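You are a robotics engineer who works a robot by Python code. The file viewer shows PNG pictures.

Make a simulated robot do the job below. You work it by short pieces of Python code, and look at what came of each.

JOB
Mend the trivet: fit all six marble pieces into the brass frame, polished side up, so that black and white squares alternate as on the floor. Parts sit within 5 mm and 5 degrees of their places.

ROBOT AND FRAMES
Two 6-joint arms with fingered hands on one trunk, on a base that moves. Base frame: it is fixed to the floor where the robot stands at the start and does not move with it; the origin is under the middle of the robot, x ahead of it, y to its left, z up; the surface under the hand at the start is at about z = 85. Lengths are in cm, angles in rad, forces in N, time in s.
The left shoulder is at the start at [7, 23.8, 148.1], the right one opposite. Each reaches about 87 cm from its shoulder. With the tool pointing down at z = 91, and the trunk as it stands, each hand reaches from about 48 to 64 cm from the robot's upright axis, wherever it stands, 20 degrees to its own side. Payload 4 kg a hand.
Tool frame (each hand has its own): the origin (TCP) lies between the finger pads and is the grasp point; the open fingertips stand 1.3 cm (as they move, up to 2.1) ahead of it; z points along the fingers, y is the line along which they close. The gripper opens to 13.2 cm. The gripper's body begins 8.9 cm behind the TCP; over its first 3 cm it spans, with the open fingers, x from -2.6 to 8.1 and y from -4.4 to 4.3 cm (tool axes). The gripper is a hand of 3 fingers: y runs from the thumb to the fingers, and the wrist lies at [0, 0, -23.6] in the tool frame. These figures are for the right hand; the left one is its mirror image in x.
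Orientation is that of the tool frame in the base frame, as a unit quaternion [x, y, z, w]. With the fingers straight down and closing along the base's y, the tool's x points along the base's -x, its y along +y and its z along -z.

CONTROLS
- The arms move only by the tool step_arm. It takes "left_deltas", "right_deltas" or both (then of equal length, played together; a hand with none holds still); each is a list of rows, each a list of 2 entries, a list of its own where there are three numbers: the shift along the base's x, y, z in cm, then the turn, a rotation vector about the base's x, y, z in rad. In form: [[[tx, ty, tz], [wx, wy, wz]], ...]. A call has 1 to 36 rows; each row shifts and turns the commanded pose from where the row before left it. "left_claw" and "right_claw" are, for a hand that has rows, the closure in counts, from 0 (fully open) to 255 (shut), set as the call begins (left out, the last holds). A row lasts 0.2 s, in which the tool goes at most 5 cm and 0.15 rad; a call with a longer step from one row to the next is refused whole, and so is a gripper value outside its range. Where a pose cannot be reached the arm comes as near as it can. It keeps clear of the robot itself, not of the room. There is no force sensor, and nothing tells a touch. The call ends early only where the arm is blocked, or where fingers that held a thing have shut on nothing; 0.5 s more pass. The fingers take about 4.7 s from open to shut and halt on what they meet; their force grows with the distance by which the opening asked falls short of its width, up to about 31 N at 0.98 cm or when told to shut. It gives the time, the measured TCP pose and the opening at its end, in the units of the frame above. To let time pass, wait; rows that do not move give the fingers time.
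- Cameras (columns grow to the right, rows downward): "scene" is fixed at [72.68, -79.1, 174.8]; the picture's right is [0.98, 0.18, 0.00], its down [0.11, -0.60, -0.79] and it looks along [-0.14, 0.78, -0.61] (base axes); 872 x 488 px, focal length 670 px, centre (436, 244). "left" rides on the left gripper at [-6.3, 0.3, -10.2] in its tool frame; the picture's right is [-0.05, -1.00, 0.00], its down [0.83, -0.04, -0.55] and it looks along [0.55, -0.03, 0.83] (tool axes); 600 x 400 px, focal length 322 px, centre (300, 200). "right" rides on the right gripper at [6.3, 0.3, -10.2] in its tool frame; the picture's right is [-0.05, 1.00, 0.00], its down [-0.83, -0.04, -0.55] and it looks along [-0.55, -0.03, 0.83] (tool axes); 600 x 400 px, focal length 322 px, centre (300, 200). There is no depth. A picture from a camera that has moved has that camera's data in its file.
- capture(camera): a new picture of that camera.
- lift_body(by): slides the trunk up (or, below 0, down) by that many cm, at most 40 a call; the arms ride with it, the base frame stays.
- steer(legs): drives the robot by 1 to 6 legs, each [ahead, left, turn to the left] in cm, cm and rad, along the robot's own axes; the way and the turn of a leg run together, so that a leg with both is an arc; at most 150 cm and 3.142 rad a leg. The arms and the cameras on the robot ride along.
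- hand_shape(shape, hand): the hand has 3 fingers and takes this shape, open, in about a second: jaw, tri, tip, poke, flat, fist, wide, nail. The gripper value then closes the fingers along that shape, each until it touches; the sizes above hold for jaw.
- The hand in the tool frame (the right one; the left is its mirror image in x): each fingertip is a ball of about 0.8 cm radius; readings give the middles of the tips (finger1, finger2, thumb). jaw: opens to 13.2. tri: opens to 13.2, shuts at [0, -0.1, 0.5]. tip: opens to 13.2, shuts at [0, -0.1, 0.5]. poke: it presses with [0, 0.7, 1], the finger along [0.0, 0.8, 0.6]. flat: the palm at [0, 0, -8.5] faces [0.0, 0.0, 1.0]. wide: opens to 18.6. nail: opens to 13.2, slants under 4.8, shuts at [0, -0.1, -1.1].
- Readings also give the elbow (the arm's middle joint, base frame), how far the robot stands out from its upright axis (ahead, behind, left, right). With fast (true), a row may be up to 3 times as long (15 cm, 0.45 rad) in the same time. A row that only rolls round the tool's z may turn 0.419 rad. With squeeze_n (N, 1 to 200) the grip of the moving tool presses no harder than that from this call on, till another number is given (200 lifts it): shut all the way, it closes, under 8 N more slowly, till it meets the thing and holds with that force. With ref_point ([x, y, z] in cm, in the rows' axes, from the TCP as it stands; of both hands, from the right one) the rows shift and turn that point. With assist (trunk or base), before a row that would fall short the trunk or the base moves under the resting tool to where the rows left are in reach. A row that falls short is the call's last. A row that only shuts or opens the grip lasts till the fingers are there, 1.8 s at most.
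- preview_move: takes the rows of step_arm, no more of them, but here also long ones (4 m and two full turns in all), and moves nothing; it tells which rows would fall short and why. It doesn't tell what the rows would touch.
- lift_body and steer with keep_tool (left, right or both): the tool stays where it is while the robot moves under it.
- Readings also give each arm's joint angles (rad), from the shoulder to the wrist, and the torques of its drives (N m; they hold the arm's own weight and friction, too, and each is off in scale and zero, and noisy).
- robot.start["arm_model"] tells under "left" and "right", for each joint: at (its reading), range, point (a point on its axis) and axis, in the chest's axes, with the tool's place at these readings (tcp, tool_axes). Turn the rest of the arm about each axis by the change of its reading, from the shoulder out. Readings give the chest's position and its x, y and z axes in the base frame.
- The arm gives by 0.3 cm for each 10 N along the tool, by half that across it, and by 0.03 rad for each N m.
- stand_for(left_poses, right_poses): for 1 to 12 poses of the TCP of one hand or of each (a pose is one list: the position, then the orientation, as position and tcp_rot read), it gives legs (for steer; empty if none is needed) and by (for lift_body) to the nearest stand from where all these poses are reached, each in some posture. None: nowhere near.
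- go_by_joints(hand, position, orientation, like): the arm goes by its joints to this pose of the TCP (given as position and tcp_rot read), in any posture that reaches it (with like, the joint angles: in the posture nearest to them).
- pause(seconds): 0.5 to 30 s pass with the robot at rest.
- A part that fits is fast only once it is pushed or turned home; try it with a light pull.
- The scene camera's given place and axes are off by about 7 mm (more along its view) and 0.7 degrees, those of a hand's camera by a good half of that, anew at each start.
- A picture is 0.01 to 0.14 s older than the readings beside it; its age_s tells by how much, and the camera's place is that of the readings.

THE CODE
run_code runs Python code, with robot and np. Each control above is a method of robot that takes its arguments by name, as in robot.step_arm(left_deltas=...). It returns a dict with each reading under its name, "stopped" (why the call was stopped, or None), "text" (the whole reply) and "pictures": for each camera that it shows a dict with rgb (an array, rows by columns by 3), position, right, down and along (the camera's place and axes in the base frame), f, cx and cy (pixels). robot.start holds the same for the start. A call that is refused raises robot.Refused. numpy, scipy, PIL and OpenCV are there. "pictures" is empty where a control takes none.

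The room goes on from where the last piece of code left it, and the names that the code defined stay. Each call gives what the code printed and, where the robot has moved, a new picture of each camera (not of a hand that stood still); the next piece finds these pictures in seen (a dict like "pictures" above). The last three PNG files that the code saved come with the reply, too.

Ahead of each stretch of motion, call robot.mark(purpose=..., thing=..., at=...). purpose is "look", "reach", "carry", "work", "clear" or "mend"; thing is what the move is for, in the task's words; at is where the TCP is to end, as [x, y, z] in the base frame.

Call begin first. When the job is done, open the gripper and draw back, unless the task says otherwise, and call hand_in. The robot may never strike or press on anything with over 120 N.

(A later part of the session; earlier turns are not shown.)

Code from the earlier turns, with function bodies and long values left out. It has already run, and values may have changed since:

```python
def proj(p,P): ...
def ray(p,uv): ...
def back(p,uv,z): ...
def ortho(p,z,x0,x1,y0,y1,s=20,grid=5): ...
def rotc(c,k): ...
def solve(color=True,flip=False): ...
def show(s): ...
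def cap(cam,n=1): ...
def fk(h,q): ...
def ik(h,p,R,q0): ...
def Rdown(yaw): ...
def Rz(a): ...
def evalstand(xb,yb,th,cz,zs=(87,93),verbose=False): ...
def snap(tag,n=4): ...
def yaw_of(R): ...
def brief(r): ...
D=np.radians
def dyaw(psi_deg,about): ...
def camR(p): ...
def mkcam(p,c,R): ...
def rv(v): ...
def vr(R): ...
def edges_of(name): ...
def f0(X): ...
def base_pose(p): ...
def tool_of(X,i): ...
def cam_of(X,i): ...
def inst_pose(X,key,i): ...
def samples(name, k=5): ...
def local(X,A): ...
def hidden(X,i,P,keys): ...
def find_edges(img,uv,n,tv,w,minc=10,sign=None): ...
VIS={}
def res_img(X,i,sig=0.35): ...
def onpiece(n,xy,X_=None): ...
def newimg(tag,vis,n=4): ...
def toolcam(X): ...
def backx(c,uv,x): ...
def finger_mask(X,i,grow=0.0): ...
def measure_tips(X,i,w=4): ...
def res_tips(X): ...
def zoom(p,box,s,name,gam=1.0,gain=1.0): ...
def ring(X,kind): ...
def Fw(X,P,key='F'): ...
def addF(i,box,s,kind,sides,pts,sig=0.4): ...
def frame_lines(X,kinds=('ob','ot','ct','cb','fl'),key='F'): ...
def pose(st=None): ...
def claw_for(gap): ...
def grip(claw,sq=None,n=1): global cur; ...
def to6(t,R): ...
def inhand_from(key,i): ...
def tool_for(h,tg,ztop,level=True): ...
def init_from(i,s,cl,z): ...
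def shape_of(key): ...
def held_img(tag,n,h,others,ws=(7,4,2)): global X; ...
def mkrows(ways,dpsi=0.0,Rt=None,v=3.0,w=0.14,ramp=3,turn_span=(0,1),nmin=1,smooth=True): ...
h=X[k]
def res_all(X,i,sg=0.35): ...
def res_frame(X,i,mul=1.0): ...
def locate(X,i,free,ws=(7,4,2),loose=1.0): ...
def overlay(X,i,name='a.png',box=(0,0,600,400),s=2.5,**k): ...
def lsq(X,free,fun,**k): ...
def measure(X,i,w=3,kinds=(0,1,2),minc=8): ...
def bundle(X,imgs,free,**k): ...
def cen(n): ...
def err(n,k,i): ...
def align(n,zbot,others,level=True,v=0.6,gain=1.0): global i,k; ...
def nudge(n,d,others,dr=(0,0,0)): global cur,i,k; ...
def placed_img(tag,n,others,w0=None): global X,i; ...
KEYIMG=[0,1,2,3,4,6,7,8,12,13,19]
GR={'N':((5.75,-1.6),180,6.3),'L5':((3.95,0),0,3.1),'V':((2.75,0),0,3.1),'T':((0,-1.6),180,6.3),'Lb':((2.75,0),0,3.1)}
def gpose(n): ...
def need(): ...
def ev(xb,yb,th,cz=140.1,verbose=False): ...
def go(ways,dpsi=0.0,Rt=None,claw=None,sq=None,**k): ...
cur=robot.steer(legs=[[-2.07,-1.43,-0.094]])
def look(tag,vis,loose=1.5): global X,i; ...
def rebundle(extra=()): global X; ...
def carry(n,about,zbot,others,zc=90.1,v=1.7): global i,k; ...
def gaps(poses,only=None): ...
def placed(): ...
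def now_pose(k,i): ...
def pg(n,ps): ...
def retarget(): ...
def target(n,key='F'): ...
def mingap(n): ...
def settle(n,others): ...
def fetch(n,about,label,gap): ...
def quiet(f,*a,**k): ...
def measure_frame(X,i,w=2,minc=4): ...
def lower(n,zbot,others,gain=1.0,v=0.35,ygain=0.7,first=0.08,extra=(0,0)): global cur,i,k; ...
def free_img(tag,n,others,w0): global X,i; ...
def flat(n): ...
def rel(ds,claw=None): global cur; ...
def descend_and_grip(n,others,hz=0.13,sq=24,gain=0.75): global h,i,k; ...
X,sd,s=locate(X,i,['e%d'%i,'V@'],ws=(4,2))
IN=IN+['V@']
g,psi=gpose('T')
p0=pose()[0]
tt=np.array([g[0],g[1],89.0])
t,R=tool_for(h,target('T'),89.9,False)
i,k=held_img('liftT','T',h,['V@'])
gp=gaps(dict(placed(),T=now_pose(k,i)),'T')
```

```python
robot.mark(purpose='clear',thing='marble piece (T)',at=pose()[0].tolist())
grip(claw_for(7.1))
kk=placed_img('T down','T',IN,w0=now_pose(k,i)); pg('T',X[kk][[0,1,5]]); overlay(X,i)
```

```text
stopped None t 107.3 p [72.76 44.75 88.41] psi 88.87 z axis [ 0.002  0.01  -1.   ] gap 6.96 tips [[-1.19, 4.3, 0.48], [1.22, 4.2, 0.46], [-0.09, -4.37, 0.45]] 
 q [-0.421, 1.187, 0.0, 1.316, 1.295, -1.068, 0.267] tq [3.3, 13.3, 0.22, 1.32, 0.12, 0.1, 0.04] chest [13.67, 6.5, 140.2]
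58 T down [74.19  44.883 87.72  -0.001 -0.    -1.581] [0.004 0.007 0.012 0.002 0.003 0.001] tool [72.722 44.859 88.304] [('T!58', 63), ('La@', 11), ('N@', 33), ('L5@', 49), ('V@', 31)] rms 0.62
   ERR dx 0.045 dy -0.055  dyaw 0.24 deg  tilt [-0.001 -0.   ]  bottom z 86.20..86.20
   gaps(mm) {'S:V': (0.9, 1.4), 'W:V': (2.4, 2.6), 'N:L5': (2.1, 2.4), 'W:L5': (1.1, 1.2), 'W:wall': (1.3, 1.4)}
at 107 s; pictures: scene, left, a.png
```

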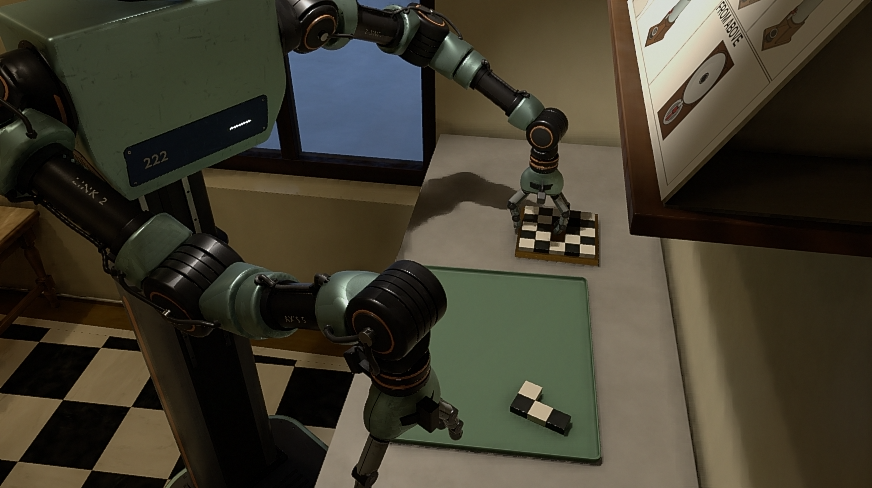

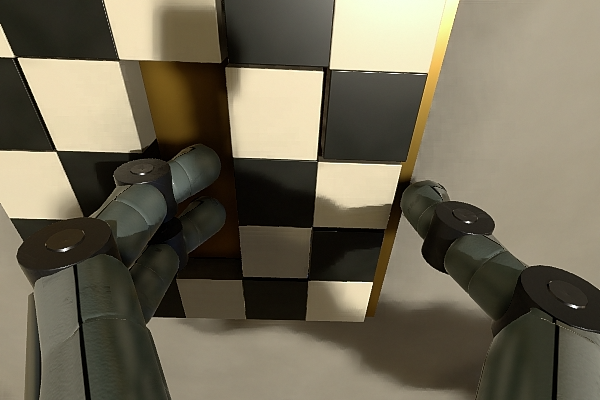

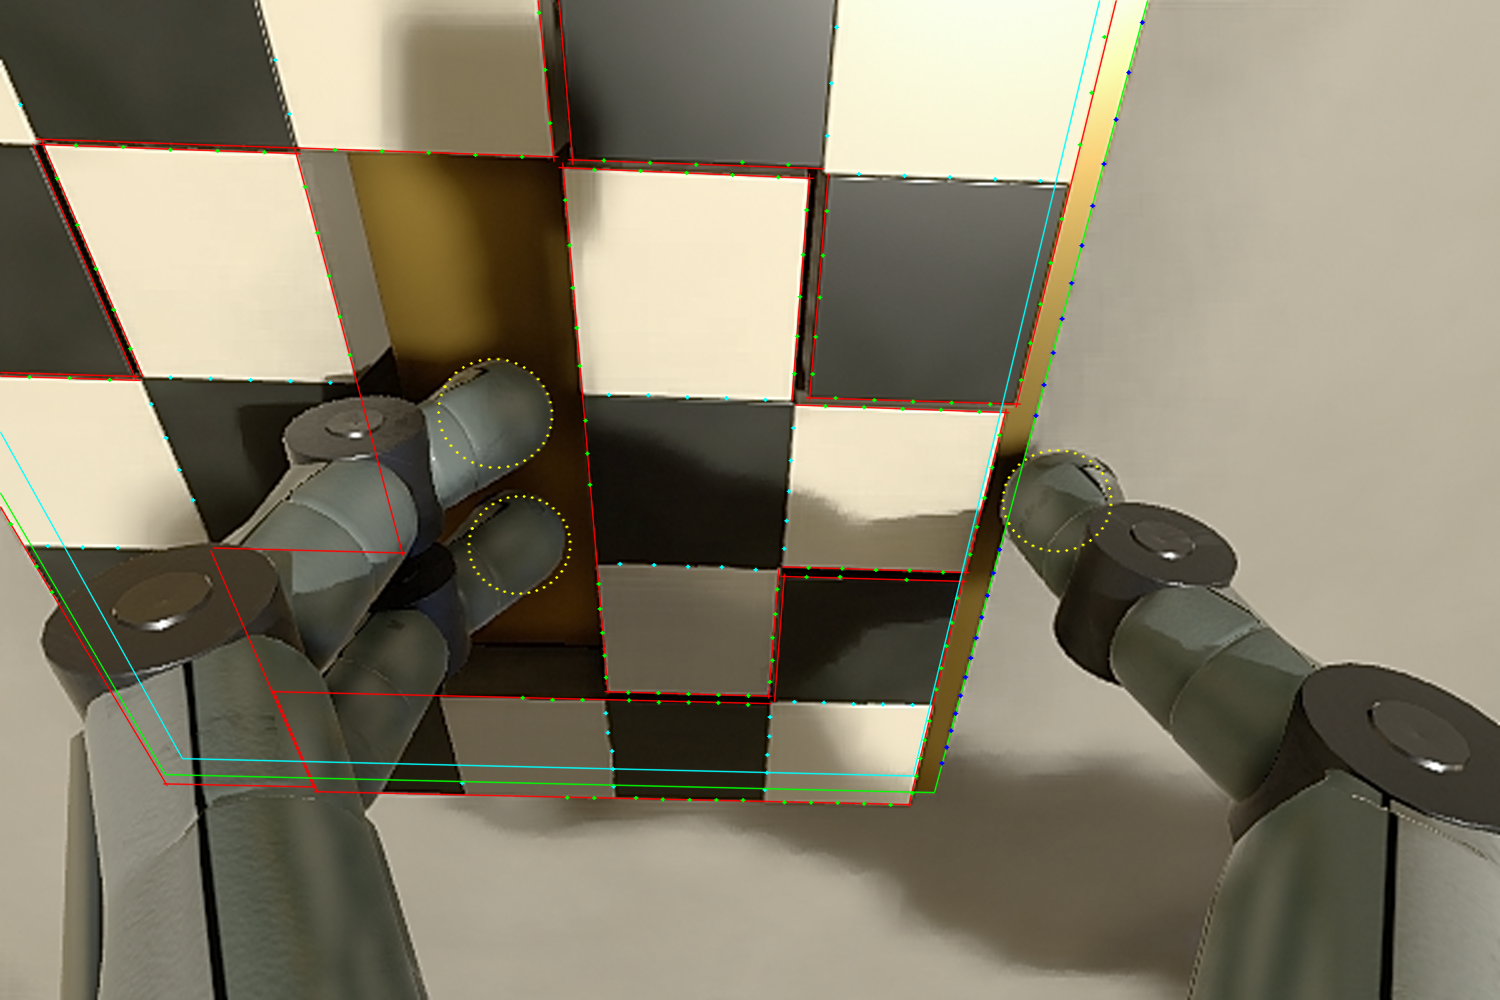

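```python
robot.mark(purpose='work',thing='marble piece (T)',at=(pose()[0]+[-.65,0,0]).tolist())
rel([[-0.35,0,0],[-0.18,0,0],[-0.12,0,0]])
w=X[kk].copy(); w[0]-=0.1
kk=free_img('T push','T',IN,[w]); overlay(X,i)
settle('T',IN); quiet(rebundle); IN=IN+['T@']
for n in placed(): print(n,X[n+'@']); pg(n,X[n+'@'])
retarget(); pg('Lb',target('Lb'))
```

```text
stopped None t 108.2 p [72.08 44.76 88.28] psi 88.87 z axis [ 0.004  0.01  -1.   ] gap 7.02 tips [[-1.18, 4.4, 0.57], [1.21, 4.48, 0.5], [-0.09, -4.37, 0.45]] 
 q [-0.475, 1.218, 0.0, 1.344, 1.325, -1.03, 0.291] tq [2.69, 12.72, 0.2, 1.12, 0.15, -0.07, 0.06] chest [13.69, 6.5, 140.2]
59 T push [74.105 44.868 87.726 -0.001 -0.002 -1.583] tool [72.062 44.88  88.272] [('T!59', 59), ('La@', 9), ('N@', 30), ('L5@', 46), ('V@', 24)] good 57 rms 0.56
   ERR dx -0.038 dy -0.069  dyaw 0.12 deg  tilt [-0.001 -0.002]  bottom z 86.20..86.22
   gaps(mm) {'S:V': (0.7, 1.3), 'W:V': (1.4, 1.7), 'N:L5': (2.2, 2.6), 'W:L5': (0.3, 0.5), 'W:wall': (0.4, 0.6)}
L5 [71.051 51.413 -0.005]
   gaps(mm) {'N:wall': (0.2, 0.5), 'W:wall': (1.3, 1.5), 'E:N': (0.3, 0.4), 'S:T': (2.0, 2.5), 'E:T': (0.2, 0.4)}
V [70.822 38.499 -0.004]
   gaps(mm) {'N:T': (0.9, 1.4), 'W:wall': (-0.1, 0.2), 'E:T': (1.4, 1.6), 'S:wall': (0.2, 0.4), 'E:La': (2.3, 2.3)}
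N [83.77  51.183  4.709]
   gaps(mm) {'N:wall': (1.7, 1.8), 'W:L5': (0.3, 0.4), 'E:wall': (1.0, 1.4), 'S:La': (0.6, 0.6), 'E:La': (1.2, 1.2)}
T [74.111 44.874 -1.583]
   gaps(mm) {'S:V': (0.9, 1.4), 'W:V': (1.4, 1.6), 'N:L5': (2.0, 2.5), 'W:L5': (0.2, 0.4), 'W:wall': (0.4, 0.6)}
La [83.737 38.44   1.569]
   gaps(mm) {'S:wall': (0.2, 0.8), 'E:wall': (0.5, 0.9), 'W:V': (2.3, 2.3), 'N:N': (0.6, 0.6), 'W:N': (1.2, 1.2)}
   gaps(mm) {'N:L5': (1.8, 1.9), 'W:T': (1.1, 1.5), 'S:N': (2.0, 2.1), 'E:N': (1.1, 1.5), 'S:La': (1.6, 1.8)}
at 108 s; pictures: scene, left, a.png
```

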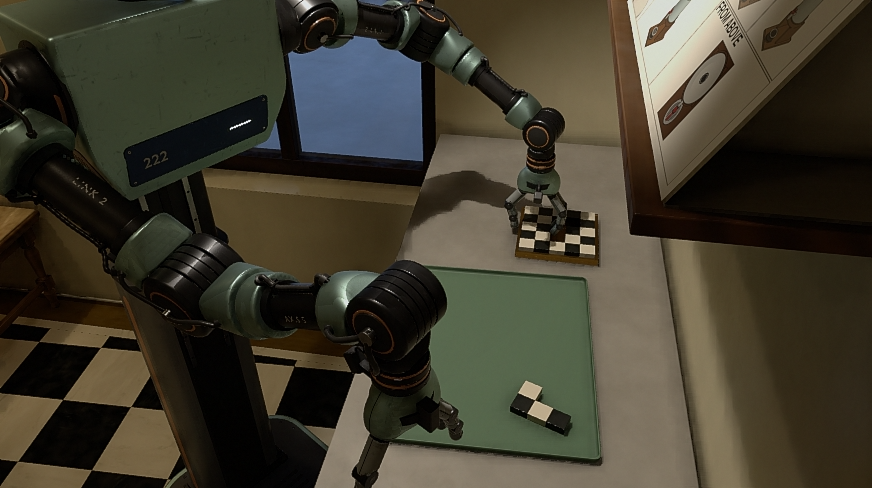

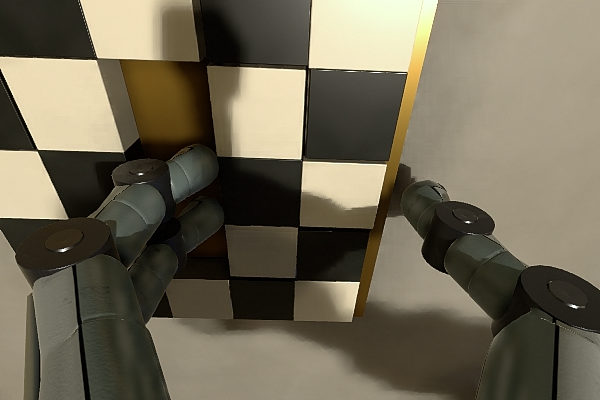

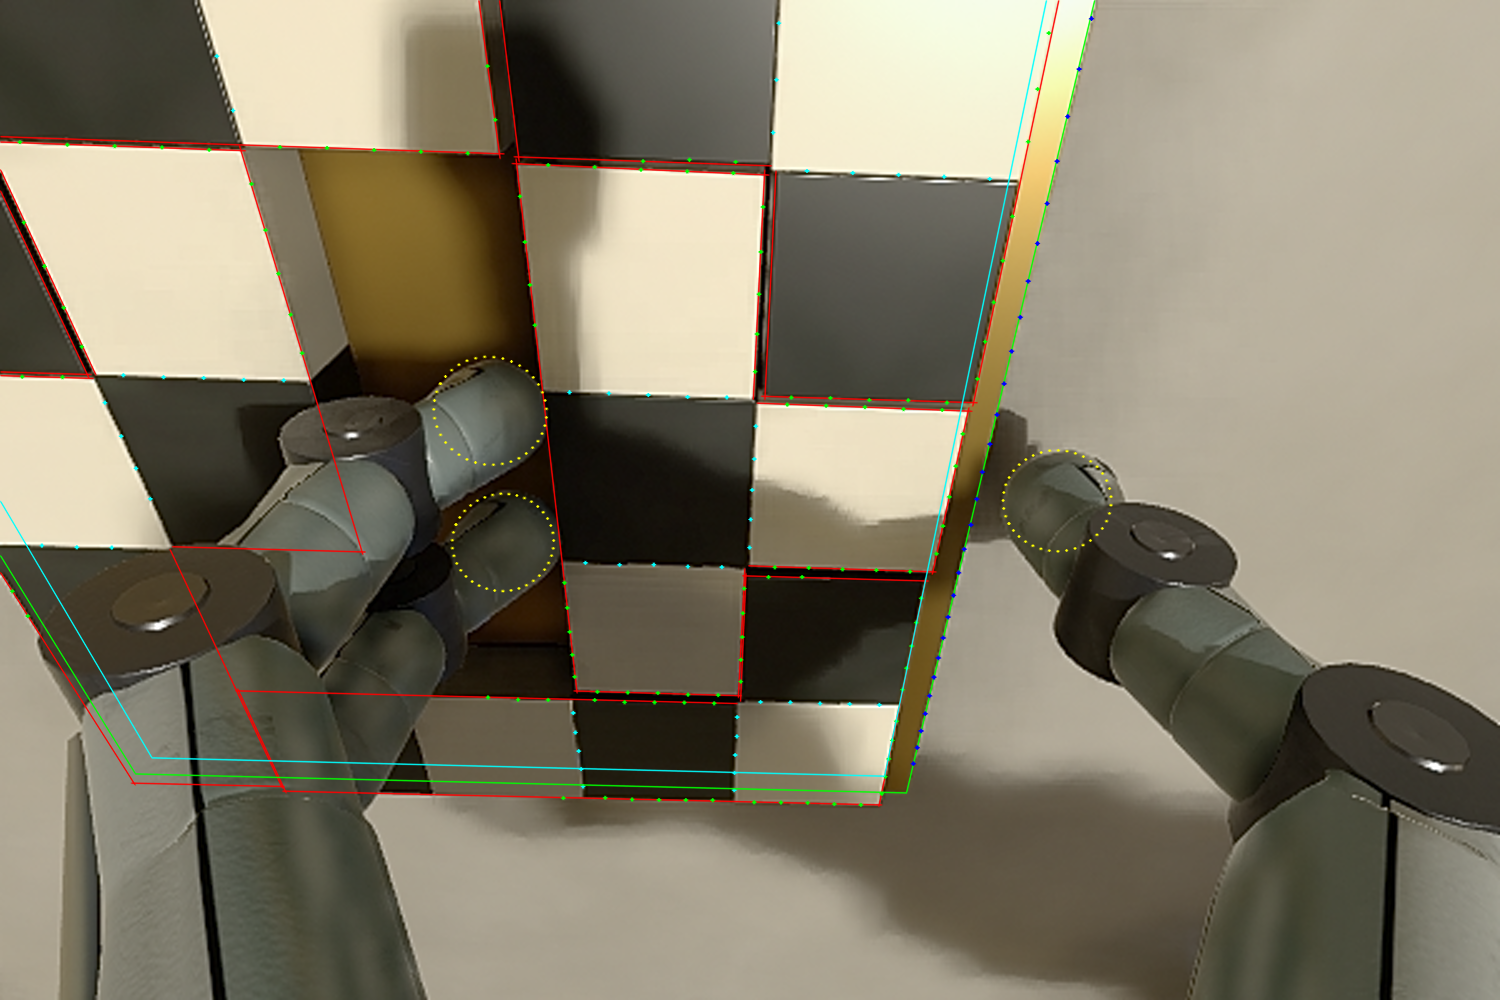

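```python
robot.mark(purpose='work',thing='marble piece (zigzag)',at=(pose()[0]+[1.75,0,0]).tolist())
rel([[0.6,-0.05,0],[0.65,-0.05,0],[0.3,0,0],[0.15,0,0]])
EPOCH=[0]
def fork():
    """the laid pieces may have shifted: old pictures keep their own copies"""
    EPOCH[0]+=1
    for n in list(placed()):
        old='%s@%d'%(n,EPOCH[0]); X[old]=X[n+'@'].copy()
        for j in VIS: VIS[j]=[old if q==n+'@' else q for q in VIS[j]]
def survey(tag,extra=()):
    global X,i
    i=newimg(tag,IN+list(extra)); X,sd,s=locate(X,i,['e%d'%i]+IN,ws=(5,3,2)); print(i,'tool',tool_of(X,i)[0],'rms %.2f'%np.sqrt(np.mean(s.fun**2)))
    for n in placed(): print(n,X[n+'@'],sd[n+'@']); pg(n,X[n+'@'])
fork(); survey('N push'); retarget(); pg('Lb',target('Lb')); overlay(X,i)
```

```text
stopped None t 109.4 p [73.65 44.71 88.38] psi 88.87 z axis [ 0.002  0.01  -1.   ] gap 7.2 tips [[-1.24, 4.31, 0.48], [1.21, 4.48, 0.5], [-0.05, -4.55, 0.39]] 
 q [-0.353, 1.152, 0.0, 1.278, 1.258, -1.114, 0.237] tq [4.44, 12.98, 0.26, 1.13, -0.05, 0.06, -0.03] chest [13.66, 6.5, 140.2]
60 tool [73.625 44.792 88.392] rms 0.46
L5 [71.044 51.364 -0.001] [0.01  0.061 0.002]
   gaps(mm) {'N:wall': (0.2, 1.1), 'W:wall': (1.2, 1.6), 'E:N': (0.3, 0.3), 'S:T': (2.5, 2.7), 'E:T': (-1.4, -1.3)}
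V [70.814 38.454 -0.009] [0.009 0.06  0.003]
   gaps(mm) {'N:T': (0.8, 1.1), 'W:wall': (0.0, 0.1), 'E:T': (0.3, 0.4), 'S:wall': (-0.2, -0.2), 'E:La': (2.3, 2.5)}
N [83.759 51.157  4.71 ] [0.017 0.06  0.002]
   gaps(mm) {'N:wall': (1.9, 2.1), 'W:L5': (0.3, 0.3), 'E:wall': (1.0, 1.5), 'S:La': (0.6, 0.7), 'E:La': (1.2, 1.3)}
T [73.976 44.816 -1.575] [0.012 0.06  0.002]
   gaps(mm) {'S:V': (0.8, 1.1), 'W:V': (0.3, 0.4), 'N:L5': (2.5, 2.7), 'W:L5': (-1.4, -1.3), 'W:wall': (-0.9, -0.8)}
La [83.74  38.407  1.567] [0.013 0.061 0.002]
   gaps(mm) {'S:wall': (0.0, 0.4), 'E:wall': (0.5, 0.8), 'W:V': (2.3, 2.5), 'N:N': (0.6, 0.7), 'W:N': (1.2, 1.3)}
   gaps(mm) {'N:L5': (1.8, 2.0), 'W:T': (2.0, 2.0), 'S:N': (2.2, 2.3), 'E:N': (1.9, 2.1), 'S:La': (1.7, 1.7)}
at 109 s; pictures: scene, left, a.png
```

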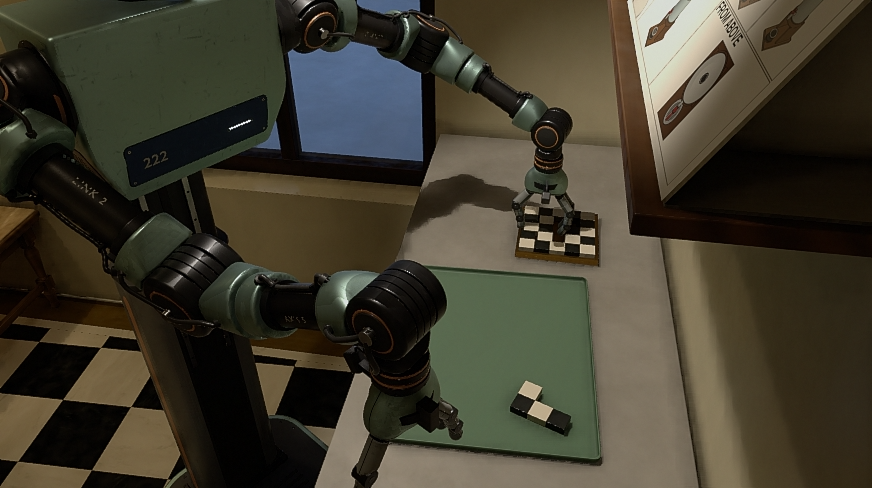

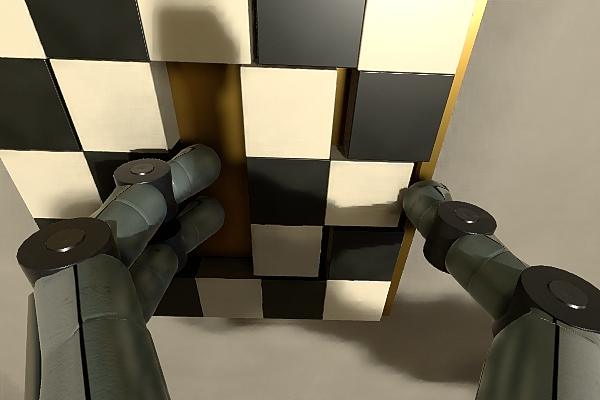

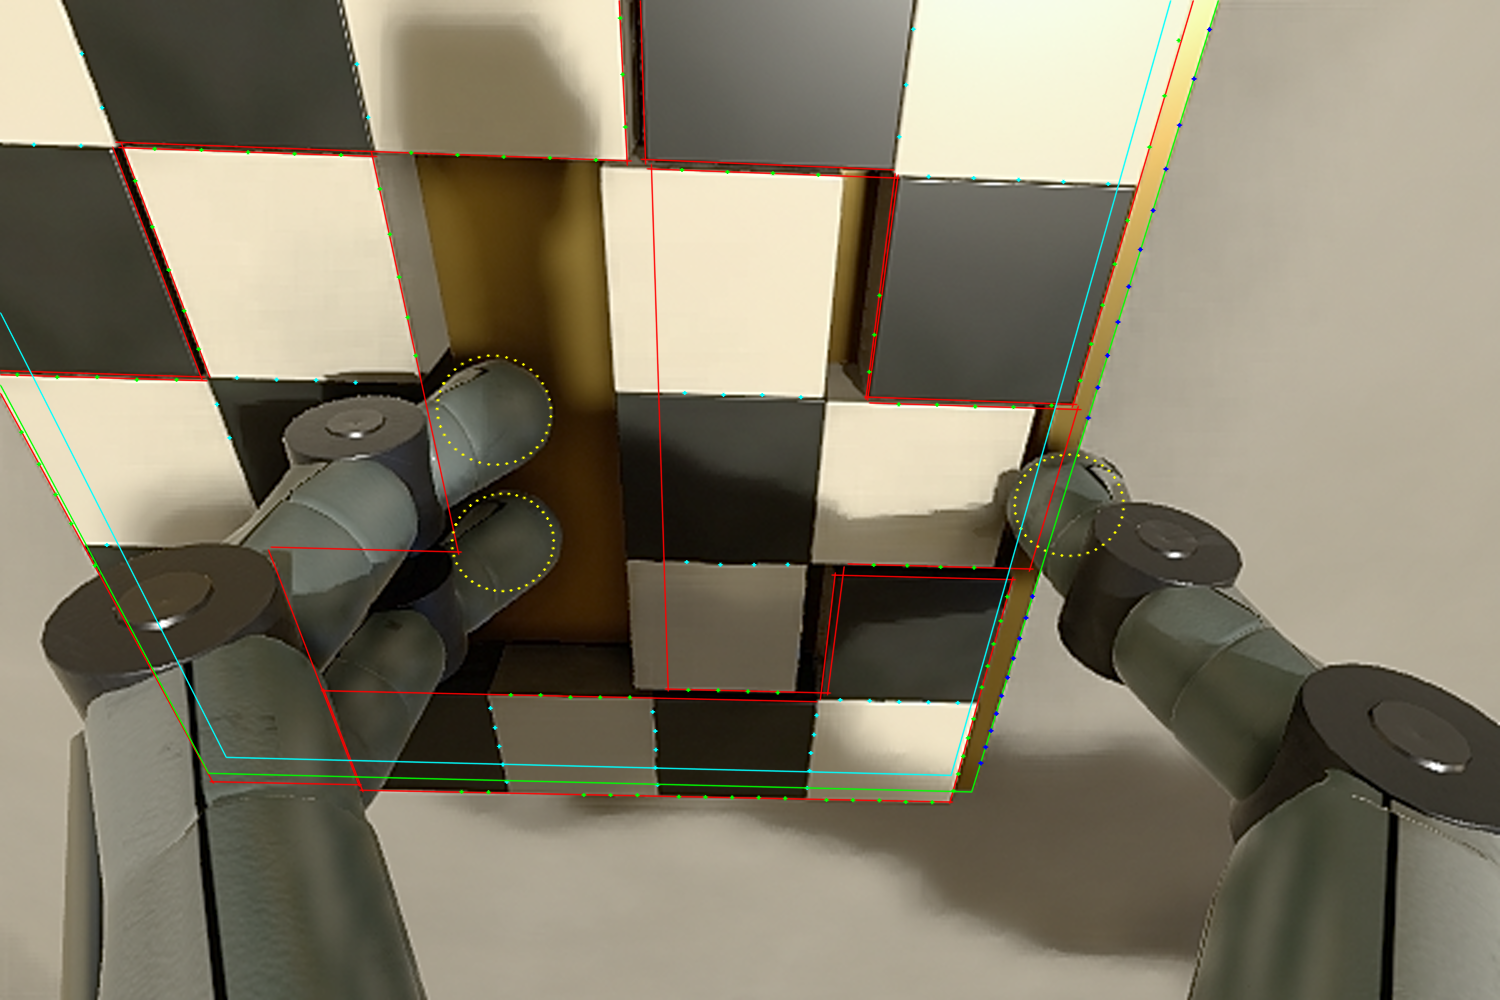

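```python
X['T@']=np.array([74.65,44.83,-1.578]); X,sd,s=locate(X,i,['T@'],ws=(6,3,2)); print(X['T@']); pg('T',X['T@'])
robot.mark(purpose='mend',thing='marble piece (T)',at=(pose()[0]+[-1.9,0,0]).tolist())
grip(claw_for(7.8))
fork(); survey('N push2')
t,R=tool_of(X,i); fx=t[0]+ (cur['left_finger_gap']/2*0.3+7.8/2*0.7)
d=fx-75.60; print('finger inner surface',fx,'push',d)
rel([[-0.6,0.04,0],[-(d-0.6-0.45),0.04,0],[-0.3,0,0],[-0.15,0,0]])
fork(); X['T@']=np.array([74.08,44.86,-1.58]); survey('T push2'); retarget(); pg('Lb',target('Lb')); overlay(X,i)
```

```text
[74.616 44.814 -1.574]
   gaps(mm) {'S:V': (0.8, 1.1), 'W:V': (6.7, 6.9), 'N:L5': (2.5, 2.6), 'W:L5': (5.0, 5.1), 'W:wall': (5.5, 5.6)}
stopped None t 110.3 p [73.65 44.71 88.38] psi 88.87 z axis [ 0.004  0.01  -1.   ] gap 7.73 tips [[-1.19, 4.61, 0.54], [1.24, 4.63, 0.48], [-0.02, -4.86, 0.37]] 
 q [-0.353, 1.154, 0.0, 1.278, 1.258, -1.114, 0.237] tq [4.53, 13.37, 0.23, 1.25, -0.01, 0.19, -0.01] chest [13.65, 6.49, 140.2]
61 tool [73.635 44.792 88.402] rms 0.46
L5 [71.041 51.372 -0.002] [0.009 0.061 0.002]
   gaps(mm) {'N:wall': (0.2, 1.0), 'W:wall': (1.2, 1.6), 'E:N': (0.4, 0.5), 'S:T': (2.5, 2.6), 'E:T': (5.0, 5.1)}
V [70.814 38.457 -0.009] [0.009 0.06  0.003]
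   gaps(mm) {'N:T': (0.8, 1.2), 'W:wall': (0.0, 0.1), 'E:T': (6.6, 6.8), 'S:wall': (-0.2, -0.1), 'E:La': (2.2, 2.4)}
N [83.77  51.164  4.711] [0.016 0.06  0.002]
   gaps(mm) {'N:wall': (1.9, 2.1), 'W:L5': (0.4, 0.5), 'E:wall': (0.8, 1.4), 'S:La': (0.6, 0.7), 'E:La': (0.9, 1.0)}
T [74.612 44.818 -1.575] [0.007 0.06  0.001]
   gaps(mm) {'S:V': (0.8, 1.2), 'W:V': (6.6, 6.8), 'N:L5': (2.5, 2.6), 'W:L5': (5.0, 5.1), 'W:wall': (5.5, 5.6)}
La [83.73  38.411  1.568] [0.011 0.061 0.002]
   gaps(mm) {'S:wall': (0.0, 0.5), 'E:wall': (0.6, 0.9), 'W:V': (2.2, 2.4), 'N:N': (0.6, 0.7), 'W:N': (0.9, 1.0)}
finger inner surface 77.5241286423713 push 1.9241286423713007
stopped None t 111.4 p [71.95 44.82 88.29] psi 88.87 z axis [ 0.004  0.01  -1.   ] gap 7.96 tips [[-1.22, 4.79, 0.56], [1.15, 4.73, 0.48], [-0.02, -4.86, 0.37]] 
 q [-0.499, 1.232, 0.0, 1.358, 1.339, -1.012, 0.302] tq [2.46, 12.68, 0.19, 0.79, 0.17, -0.11, -0.05] chest [13.7, 6.49, 140.19]
62 tool [71.822 44.874 88.327] rms 0.47
L5 [71.045 51.451 -0.005] [0.009 0.061 0.002]
   gaps(mm) {'N:wall': (-0.2, 0.2), 'W:wall': (1.3, 1.5), 'E:N': (0.7, 0.8), 'S:T': (1.9, 2.6), 'E:T': (0.5, 0.9)}
V [70.82  38.521 -0.007] [0.01  0.06  0.003]
   gaps(mm) {'N:T': (1.1, 1.6), 'W:wall': (0.1, 0.1), 'E:T': (1.4, 1.7), 'S:wall': (0.5, 0.5), 'E:La': (2.2, 2.5)}
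N [83.806 51.22   4.711] [0.019 0.061 0.002]
   gaps(mm) {'N:wall': (1.3, 1.5), 'W:L5': (0.7, 0.8), 'E:wall': (0.4, 1.1), 'S:La': (0.4, 0.6), 'E:La': (0.6, 0.6)}
T [74.134 44.909 -1.586] [0.999 0.061 0.002]
   gaps(mm) {'S:V': (1.1, 1.6), 'W:V': (1.4, 1.7), 'N:L5': (1.9, 2.6), 'W:L5': (0.5, 0.9), 'W:wall': (0.6, 0.8)}
La [83.743 38.491  1.572] [0.015 0.07  0.006]
   gaps(mm) {'S:wall': (0.5, 1.4), 'E:wall': (0.4, 1.0), 'W:V': (2.2, 2.5), 'N:N': (0.4, 0.6), 'W:N': (0.6, 0.6)}
   gaps(mm) {'N:L5': (1.8, 2.0), 'W:T': (1.1, 1.8), 'S:N': (2.0, 2.2), 'E:N': (1.1, 1.8), 'S:La': (1.6, 1.9)}
at 111 s; pictures: scene, left, a.png
```

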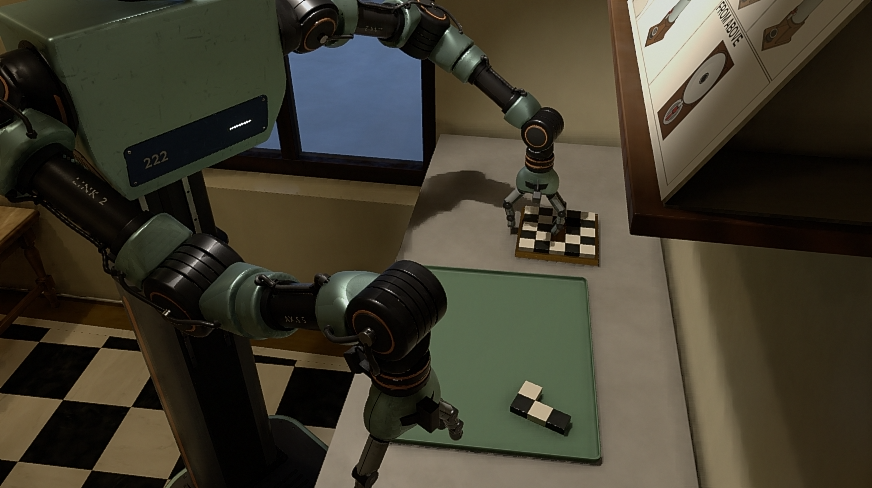

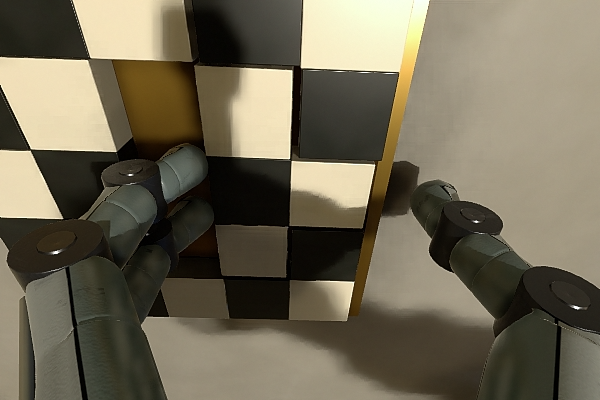

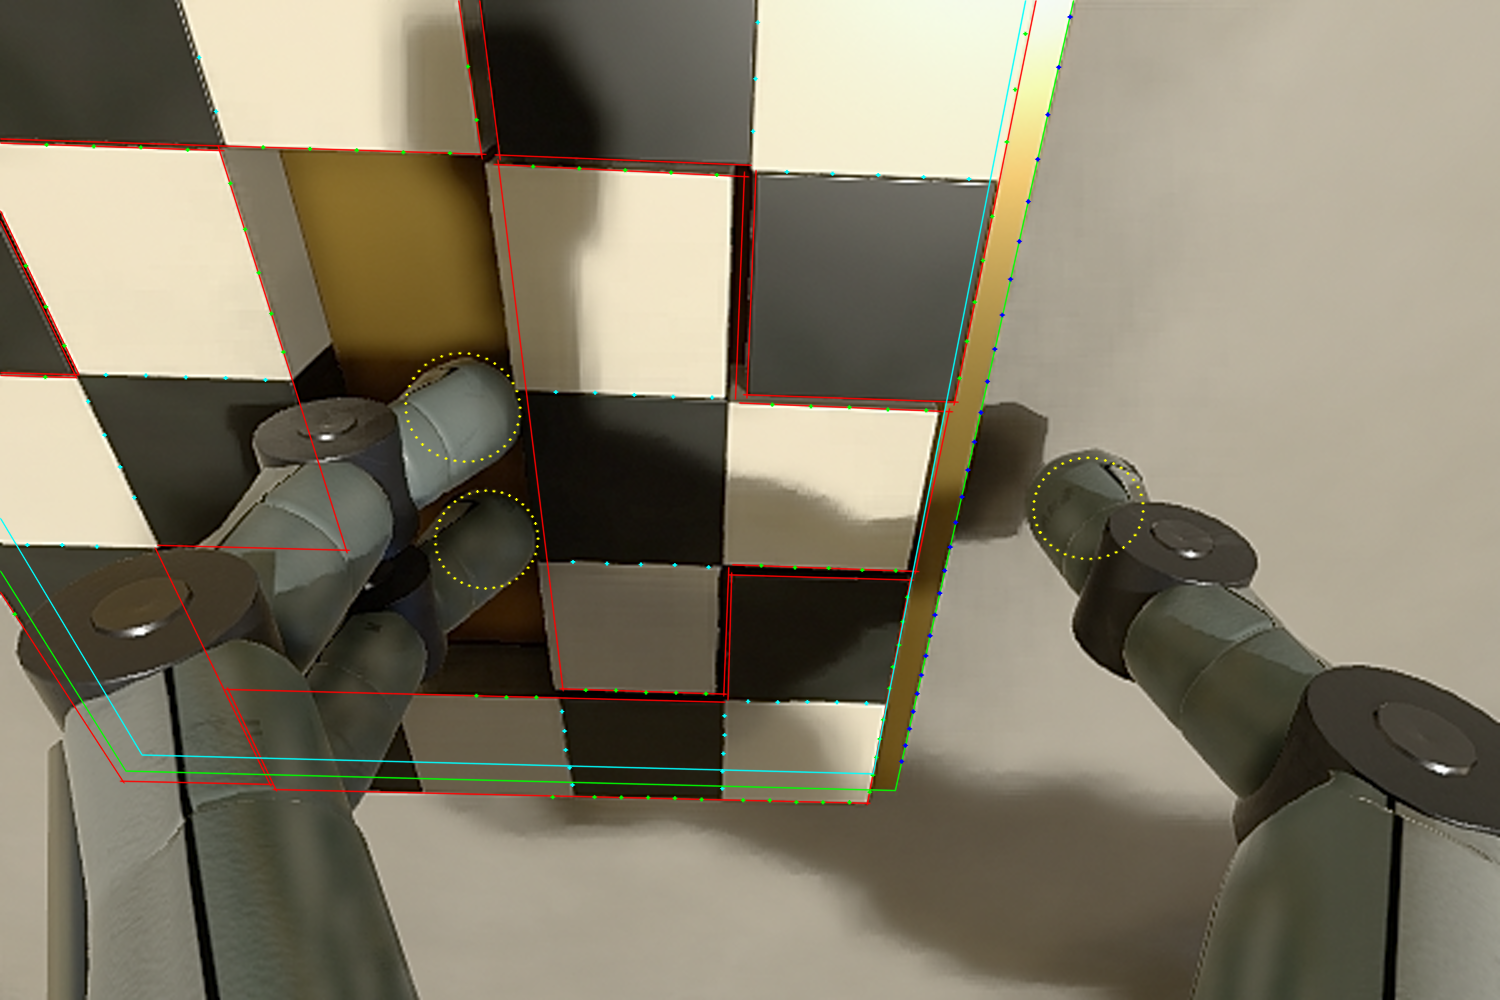

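```python
X['T@'][0]=74.28; X,sd,s=locate(X,i,['T@'],ws=(6,3,2)); print(X['T@'],sd); pg('T',X['T@'])
d=min(gaps(placed(),'T')[('T','W','wall')])+0.06; print(d)
rel([[-d/2,0,0],[-d/2,0,0]])
fork(); X['T@'][0]=74.09
def survey(tag,extra=()):
    global X,i
    i=newimg(tag,IN+list(extra)); X,sd,s=locate(X,i,['e%d'%i],ws=(7,4)); X,sd,s=locate(X,i,['e%d'%i]+IN,ws=(6,3,2)); print(i,'tool',tool_of(X,i)[0],'rms %.2f'%np.sqrt(np.mean(s.fun**2)))
    for n in placed(): print(n,X[n+'@'],sd[n+'@']); pg(n,X[n+'@'])
survey('T push3'); retarget(); pg('Lb',target('Lb')); overlay(X,i)
```

```text
[74.296 44.905 -1.586] {'T@': array([0.004, 0.003, 0.001])}
   gaps(mm) {'S:V': (1.1, 1.6), 'W:V': (3.0, 3.3), 'N:L5': (1.9, 2.6), 'W:L5': (2.2, 2.5), 'W:wall': (2.2, 2.5)}
0.2826629820564048
stopped None t 112.4 p [71.6  44.88 88.36] psi 88.87 z axis [ 0.004  0.01  -1.   ] gap 7.96 tips [[-1.22, 4.79, 0.56], [1.15, 4.73, 0.48], [-0.02, -4.86, 0.37]] 
 q [-0.524, 1.25, 0.0, 1.368, 1.356, -0.993, 0.309] tq [2.19, 12.41, 0.26, 0.49, 0.15, -0.4, 0.0] chest [13.71, 6.5, 140.2]
63 tool [71.567 44.896 88.342] rms 0.50
L5 [71.032 51.427 -0.008] [0.009 0.061 0.002]
   gaps(mm) {'N:wall': (0.3, 0.3), 'W:wall': (1.2, 1.2), 'E:N': (0.7, 0.9), 'S:T': (1.5, 2.4), 'E:T': (0.3, 0.7)}
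V [70.82  38.498 -0.007] [0.01  0.06  0.003]
   gaps(mm) {'N:T': (1.2, 2.1), 'W:wall': (0.1, 0.1), 'E:T': (0.5, 1.0), 'S:wall': (0.2, 0.3), 'E:La': (2.2, 2.3)}
N [83.8   51.193  4.71 ] [0.017 0.061 0.002]
   gaps(mm) {'N:wall': (1.6, 1.8), 'W:L5': (0.7, 0.9), 'E:wall': (0.5, 1.1), 'S:La': (0.5, 0.6), 'E:La': (0.7, 0.7)}
T [74.072 44.9   -1.592] [0.006 0.06  0.001]
   gaps(mm) {'S:V': (1.2, 2.1), 'W:V': (0.5, 1.0), 'N:L5': (1.5, 2.4), 'W:L5': (0.3, 0.7), 'W:wall': (-0.1, 0.3)}
La [83.73  38.452  1.569] [0.013 0.07  0.006]
   gaps(mm) {'S:wall': (0.4, 0.9), 'E:wall': (0.6, 1.0), 'W:V': (2.2, 2.3), 'N:N': (0.5, 0.6), 'W:N': (0.7, 0.7)}
   gaps(mm) {'N:L5': (1.7, 1.9), 'W:T': (1.2, 2.2), 'S:N': (1.8, 2.1), 'E:N': (1.3, 2.2), 'S:La': (1.5, 1.8)}
at 112 s; pictures: scene, a.png
```

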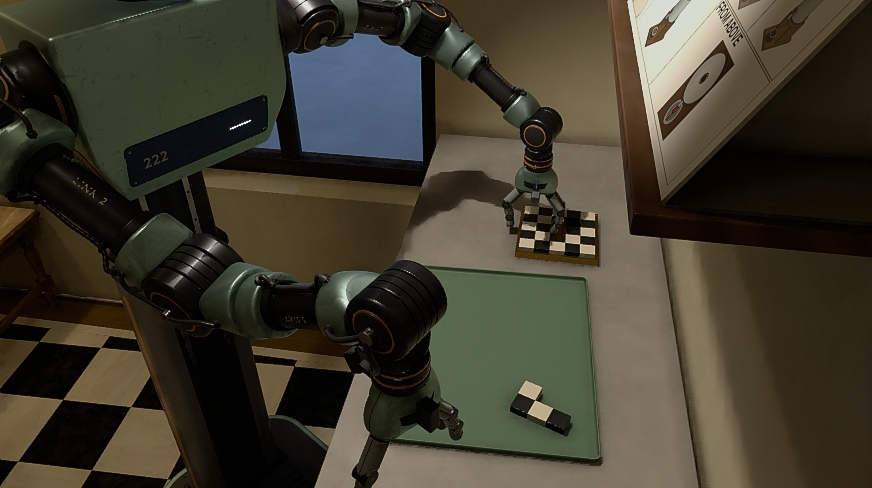

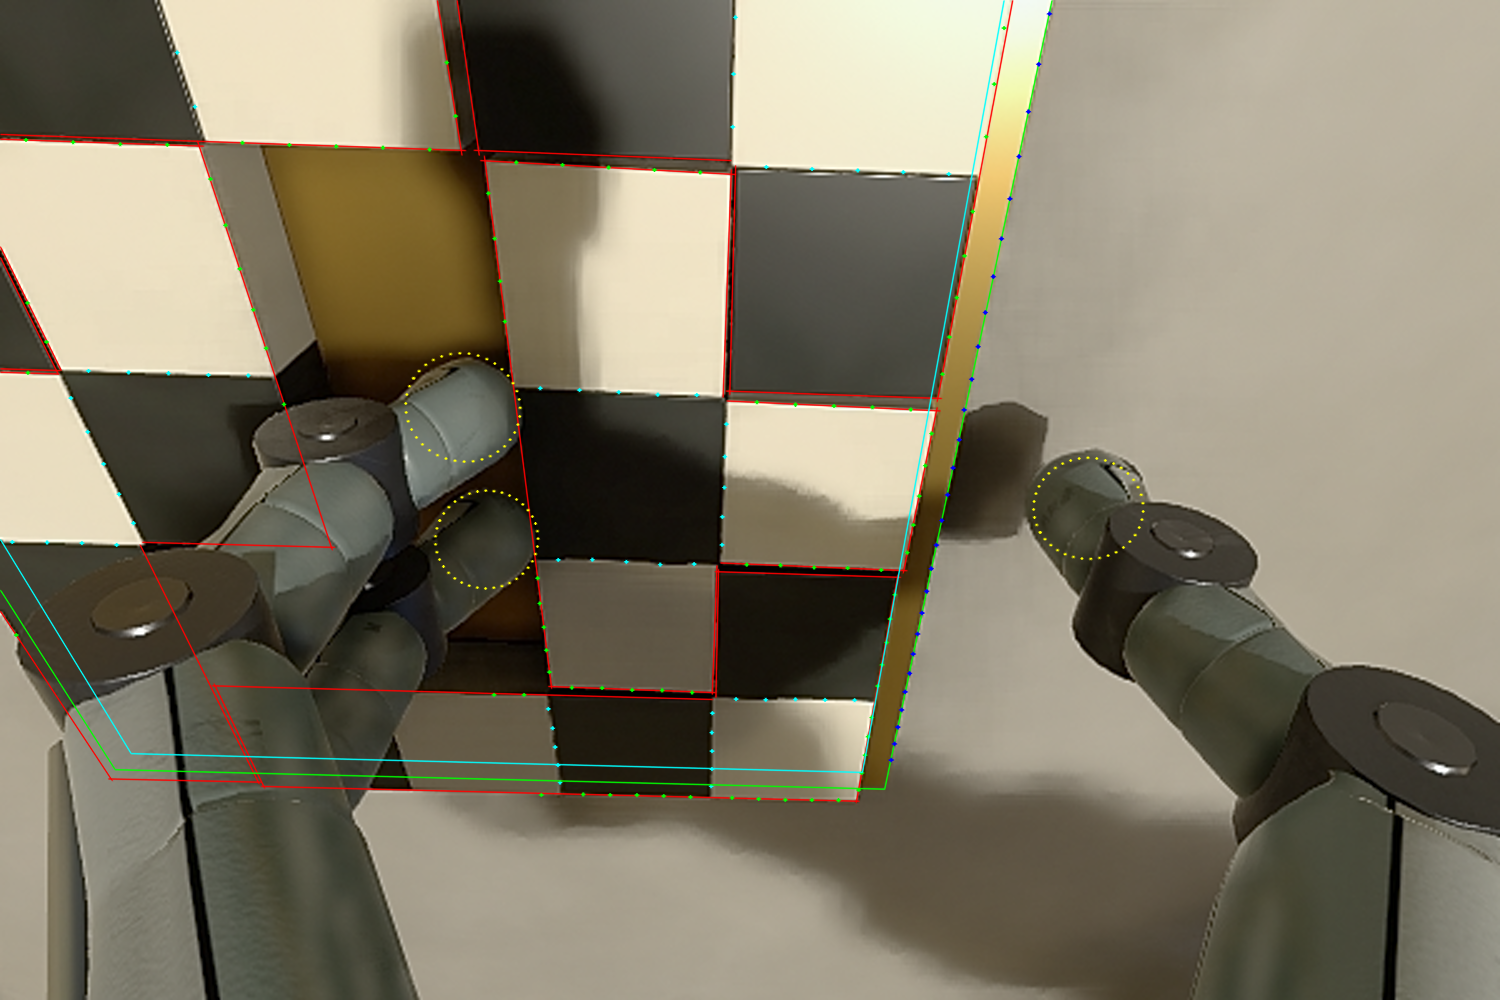

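```python
KEYIMG.append(i)
def try_pose(p,psi,about):
    rows=mkrows([pose()[0]+[0,0,2],np.array(p)+[0,0,2],p],dyaw(psi,about),Rdown(D(psi)),v=4,w=0.148,ramp=1)
    print(psi,len(rows),robot.preview_move(left_deltas=rows)['text'][:330])
th=np.degrees(X['Lb'][2]); gC=onpiece('Lb',(3.2,0.72)); tg=target('Lb'); fC=tg[:2]+Rz(tg[2])[:2,:2]@[3.2,0.72]
try_pose([*gC,86.9],th-90,-200); try_pose([*gC,86.9],th-93,-200); try_pose([*gC,86.9],th+270,160)
try_pose([*fC,89.1],179,90); try_pose([77.3,45.3,89.1],-91,-180)
```

```text
-110.22838265675132 24 every row is in reach
left fingertips at the last pose, as now bent (base frame): [[72.4, -2.4, 86.5], [71.6, -4.6, 86.5], [81.0, -6.8, 86.6]]
-113.22838265675132 24 every row is in reach
left fingertips at the last pose, as now bent (base frame): [[72.5, -2.1, 86.5], [71.6, -4.4, 86.5], [80.9, -7.0, 86.6]]
249.7716173432487 19 left hand would fall short: row 18, 19 (row 18: joint 6 at its end (1 is at the shoulder); short by 2.9 cm and 0.157 rad; another posture of the arm reaches the last pose; with assist the robot looks for a place from which the rows are in reach)
left fingertips at the last pose, as now bent (base frame): [[72.3, -2.4, 86.4], [71
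179 11 every row is in reach
left fingertips at the last pose, as now bent (base frame): [[79.3, 49.6, 88.6], [76.9, 49.7, 88.6], [77.9, 40.1, 88.8]]
-91 22 every row is in reach
left fingertips at the last pose, as now bent (base frame): [[72.5, 46.6, 88.6], [72.4, 44.2, 88.6], [82.0, 45.2, 88.8]]
at 112 s; pictures: scene
```

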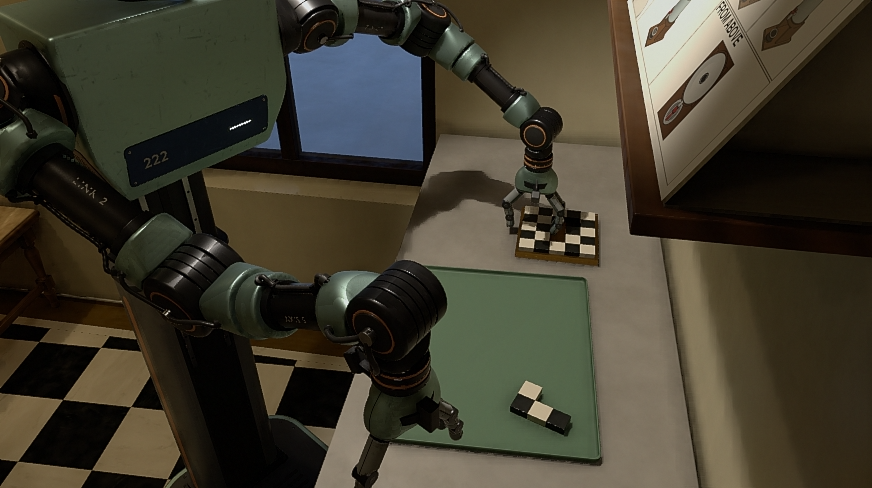

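```python
GR['Lb']=((3.2,0.72),-90,9.5)
g,psi=gpose('Lb')
robot.mark(purpose='clear',thing='marble piece (T)',at=(pose()[0]+[0.35,0,1.7]).tolist())
rel([[0.3,0,0.15],[0.05,0,1.55]])
robot.mark(purpose='reach',thing='marble piece (short L with black corner)',at=[g[0],g[1],86.9])
p0=pose()[0]; tt=np.array([g[0],g[1],89.0]); u=(tt-p0); u[2]=0; u/=np.linalg.norm(u)
go([p0+u*8+[0,0,0.5],tt-u*3+[0,0,1.3],tt],dyaw(psi,-200),Rdown(D(psi)),claw=claw_for(10.55),w=0.148,ramp=2,v=3)
look('overLb',['Lb']); KEYIMG.append(i); quiet(rebundle); print(gpose('Lb'),pose()[0])
overlay(X,i)
```

```text
stopped None t 113.3 p [71.9  44.76 90.21] psi 88.87 z axis [ 0.004  0.013 -1.   ] gap 7.87 tips [[-1.18, 4.72, 0.53], [1.16, 4.74, 0.5], [-0.05, -4.83, 0.5]] 
 q [-0.609, 1.358, 0.0, 1.405, 1.459, -0.935, 0.339] tq [4.12, 11.45, 0.16, -0.24, 0.12, -0.09, -0.04] chest [13.6, 6.31, 140.07]
25 rows
stopped None t 119.3 p [76.58 -5.05 88.9 ] psi -109.95 z axis [-0.002 -0.001 -1.   ] gap 10.5 tips [[-1.22, 6.03, 0.54], [1.24, 5.96, 0.48], [0.0, -6.17, 0.5]] 
 q [0.62, -0.007, 0.0, 0.948, -0.007, -1.566, -2.936] tq [15.82, 0.26, 0.23, 6.28, 0.13, 0.02, -0.02] chest [13.76, 6.16, 139.99]
64 overLb e [-0.052 -0.026  0.024  0.001 -0.    -0.001] tool [76.518 -5.065 88.898] psi -110.06 [-0.001  0.001 -1.   ] rms 0.59 [('Lb', 60)]
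(array([76.478, -5.127]), np.float64(-110.19186138714966)) [76.528 -5.061 88.896]
at 119 s; pictures: scene, left, a.png
```

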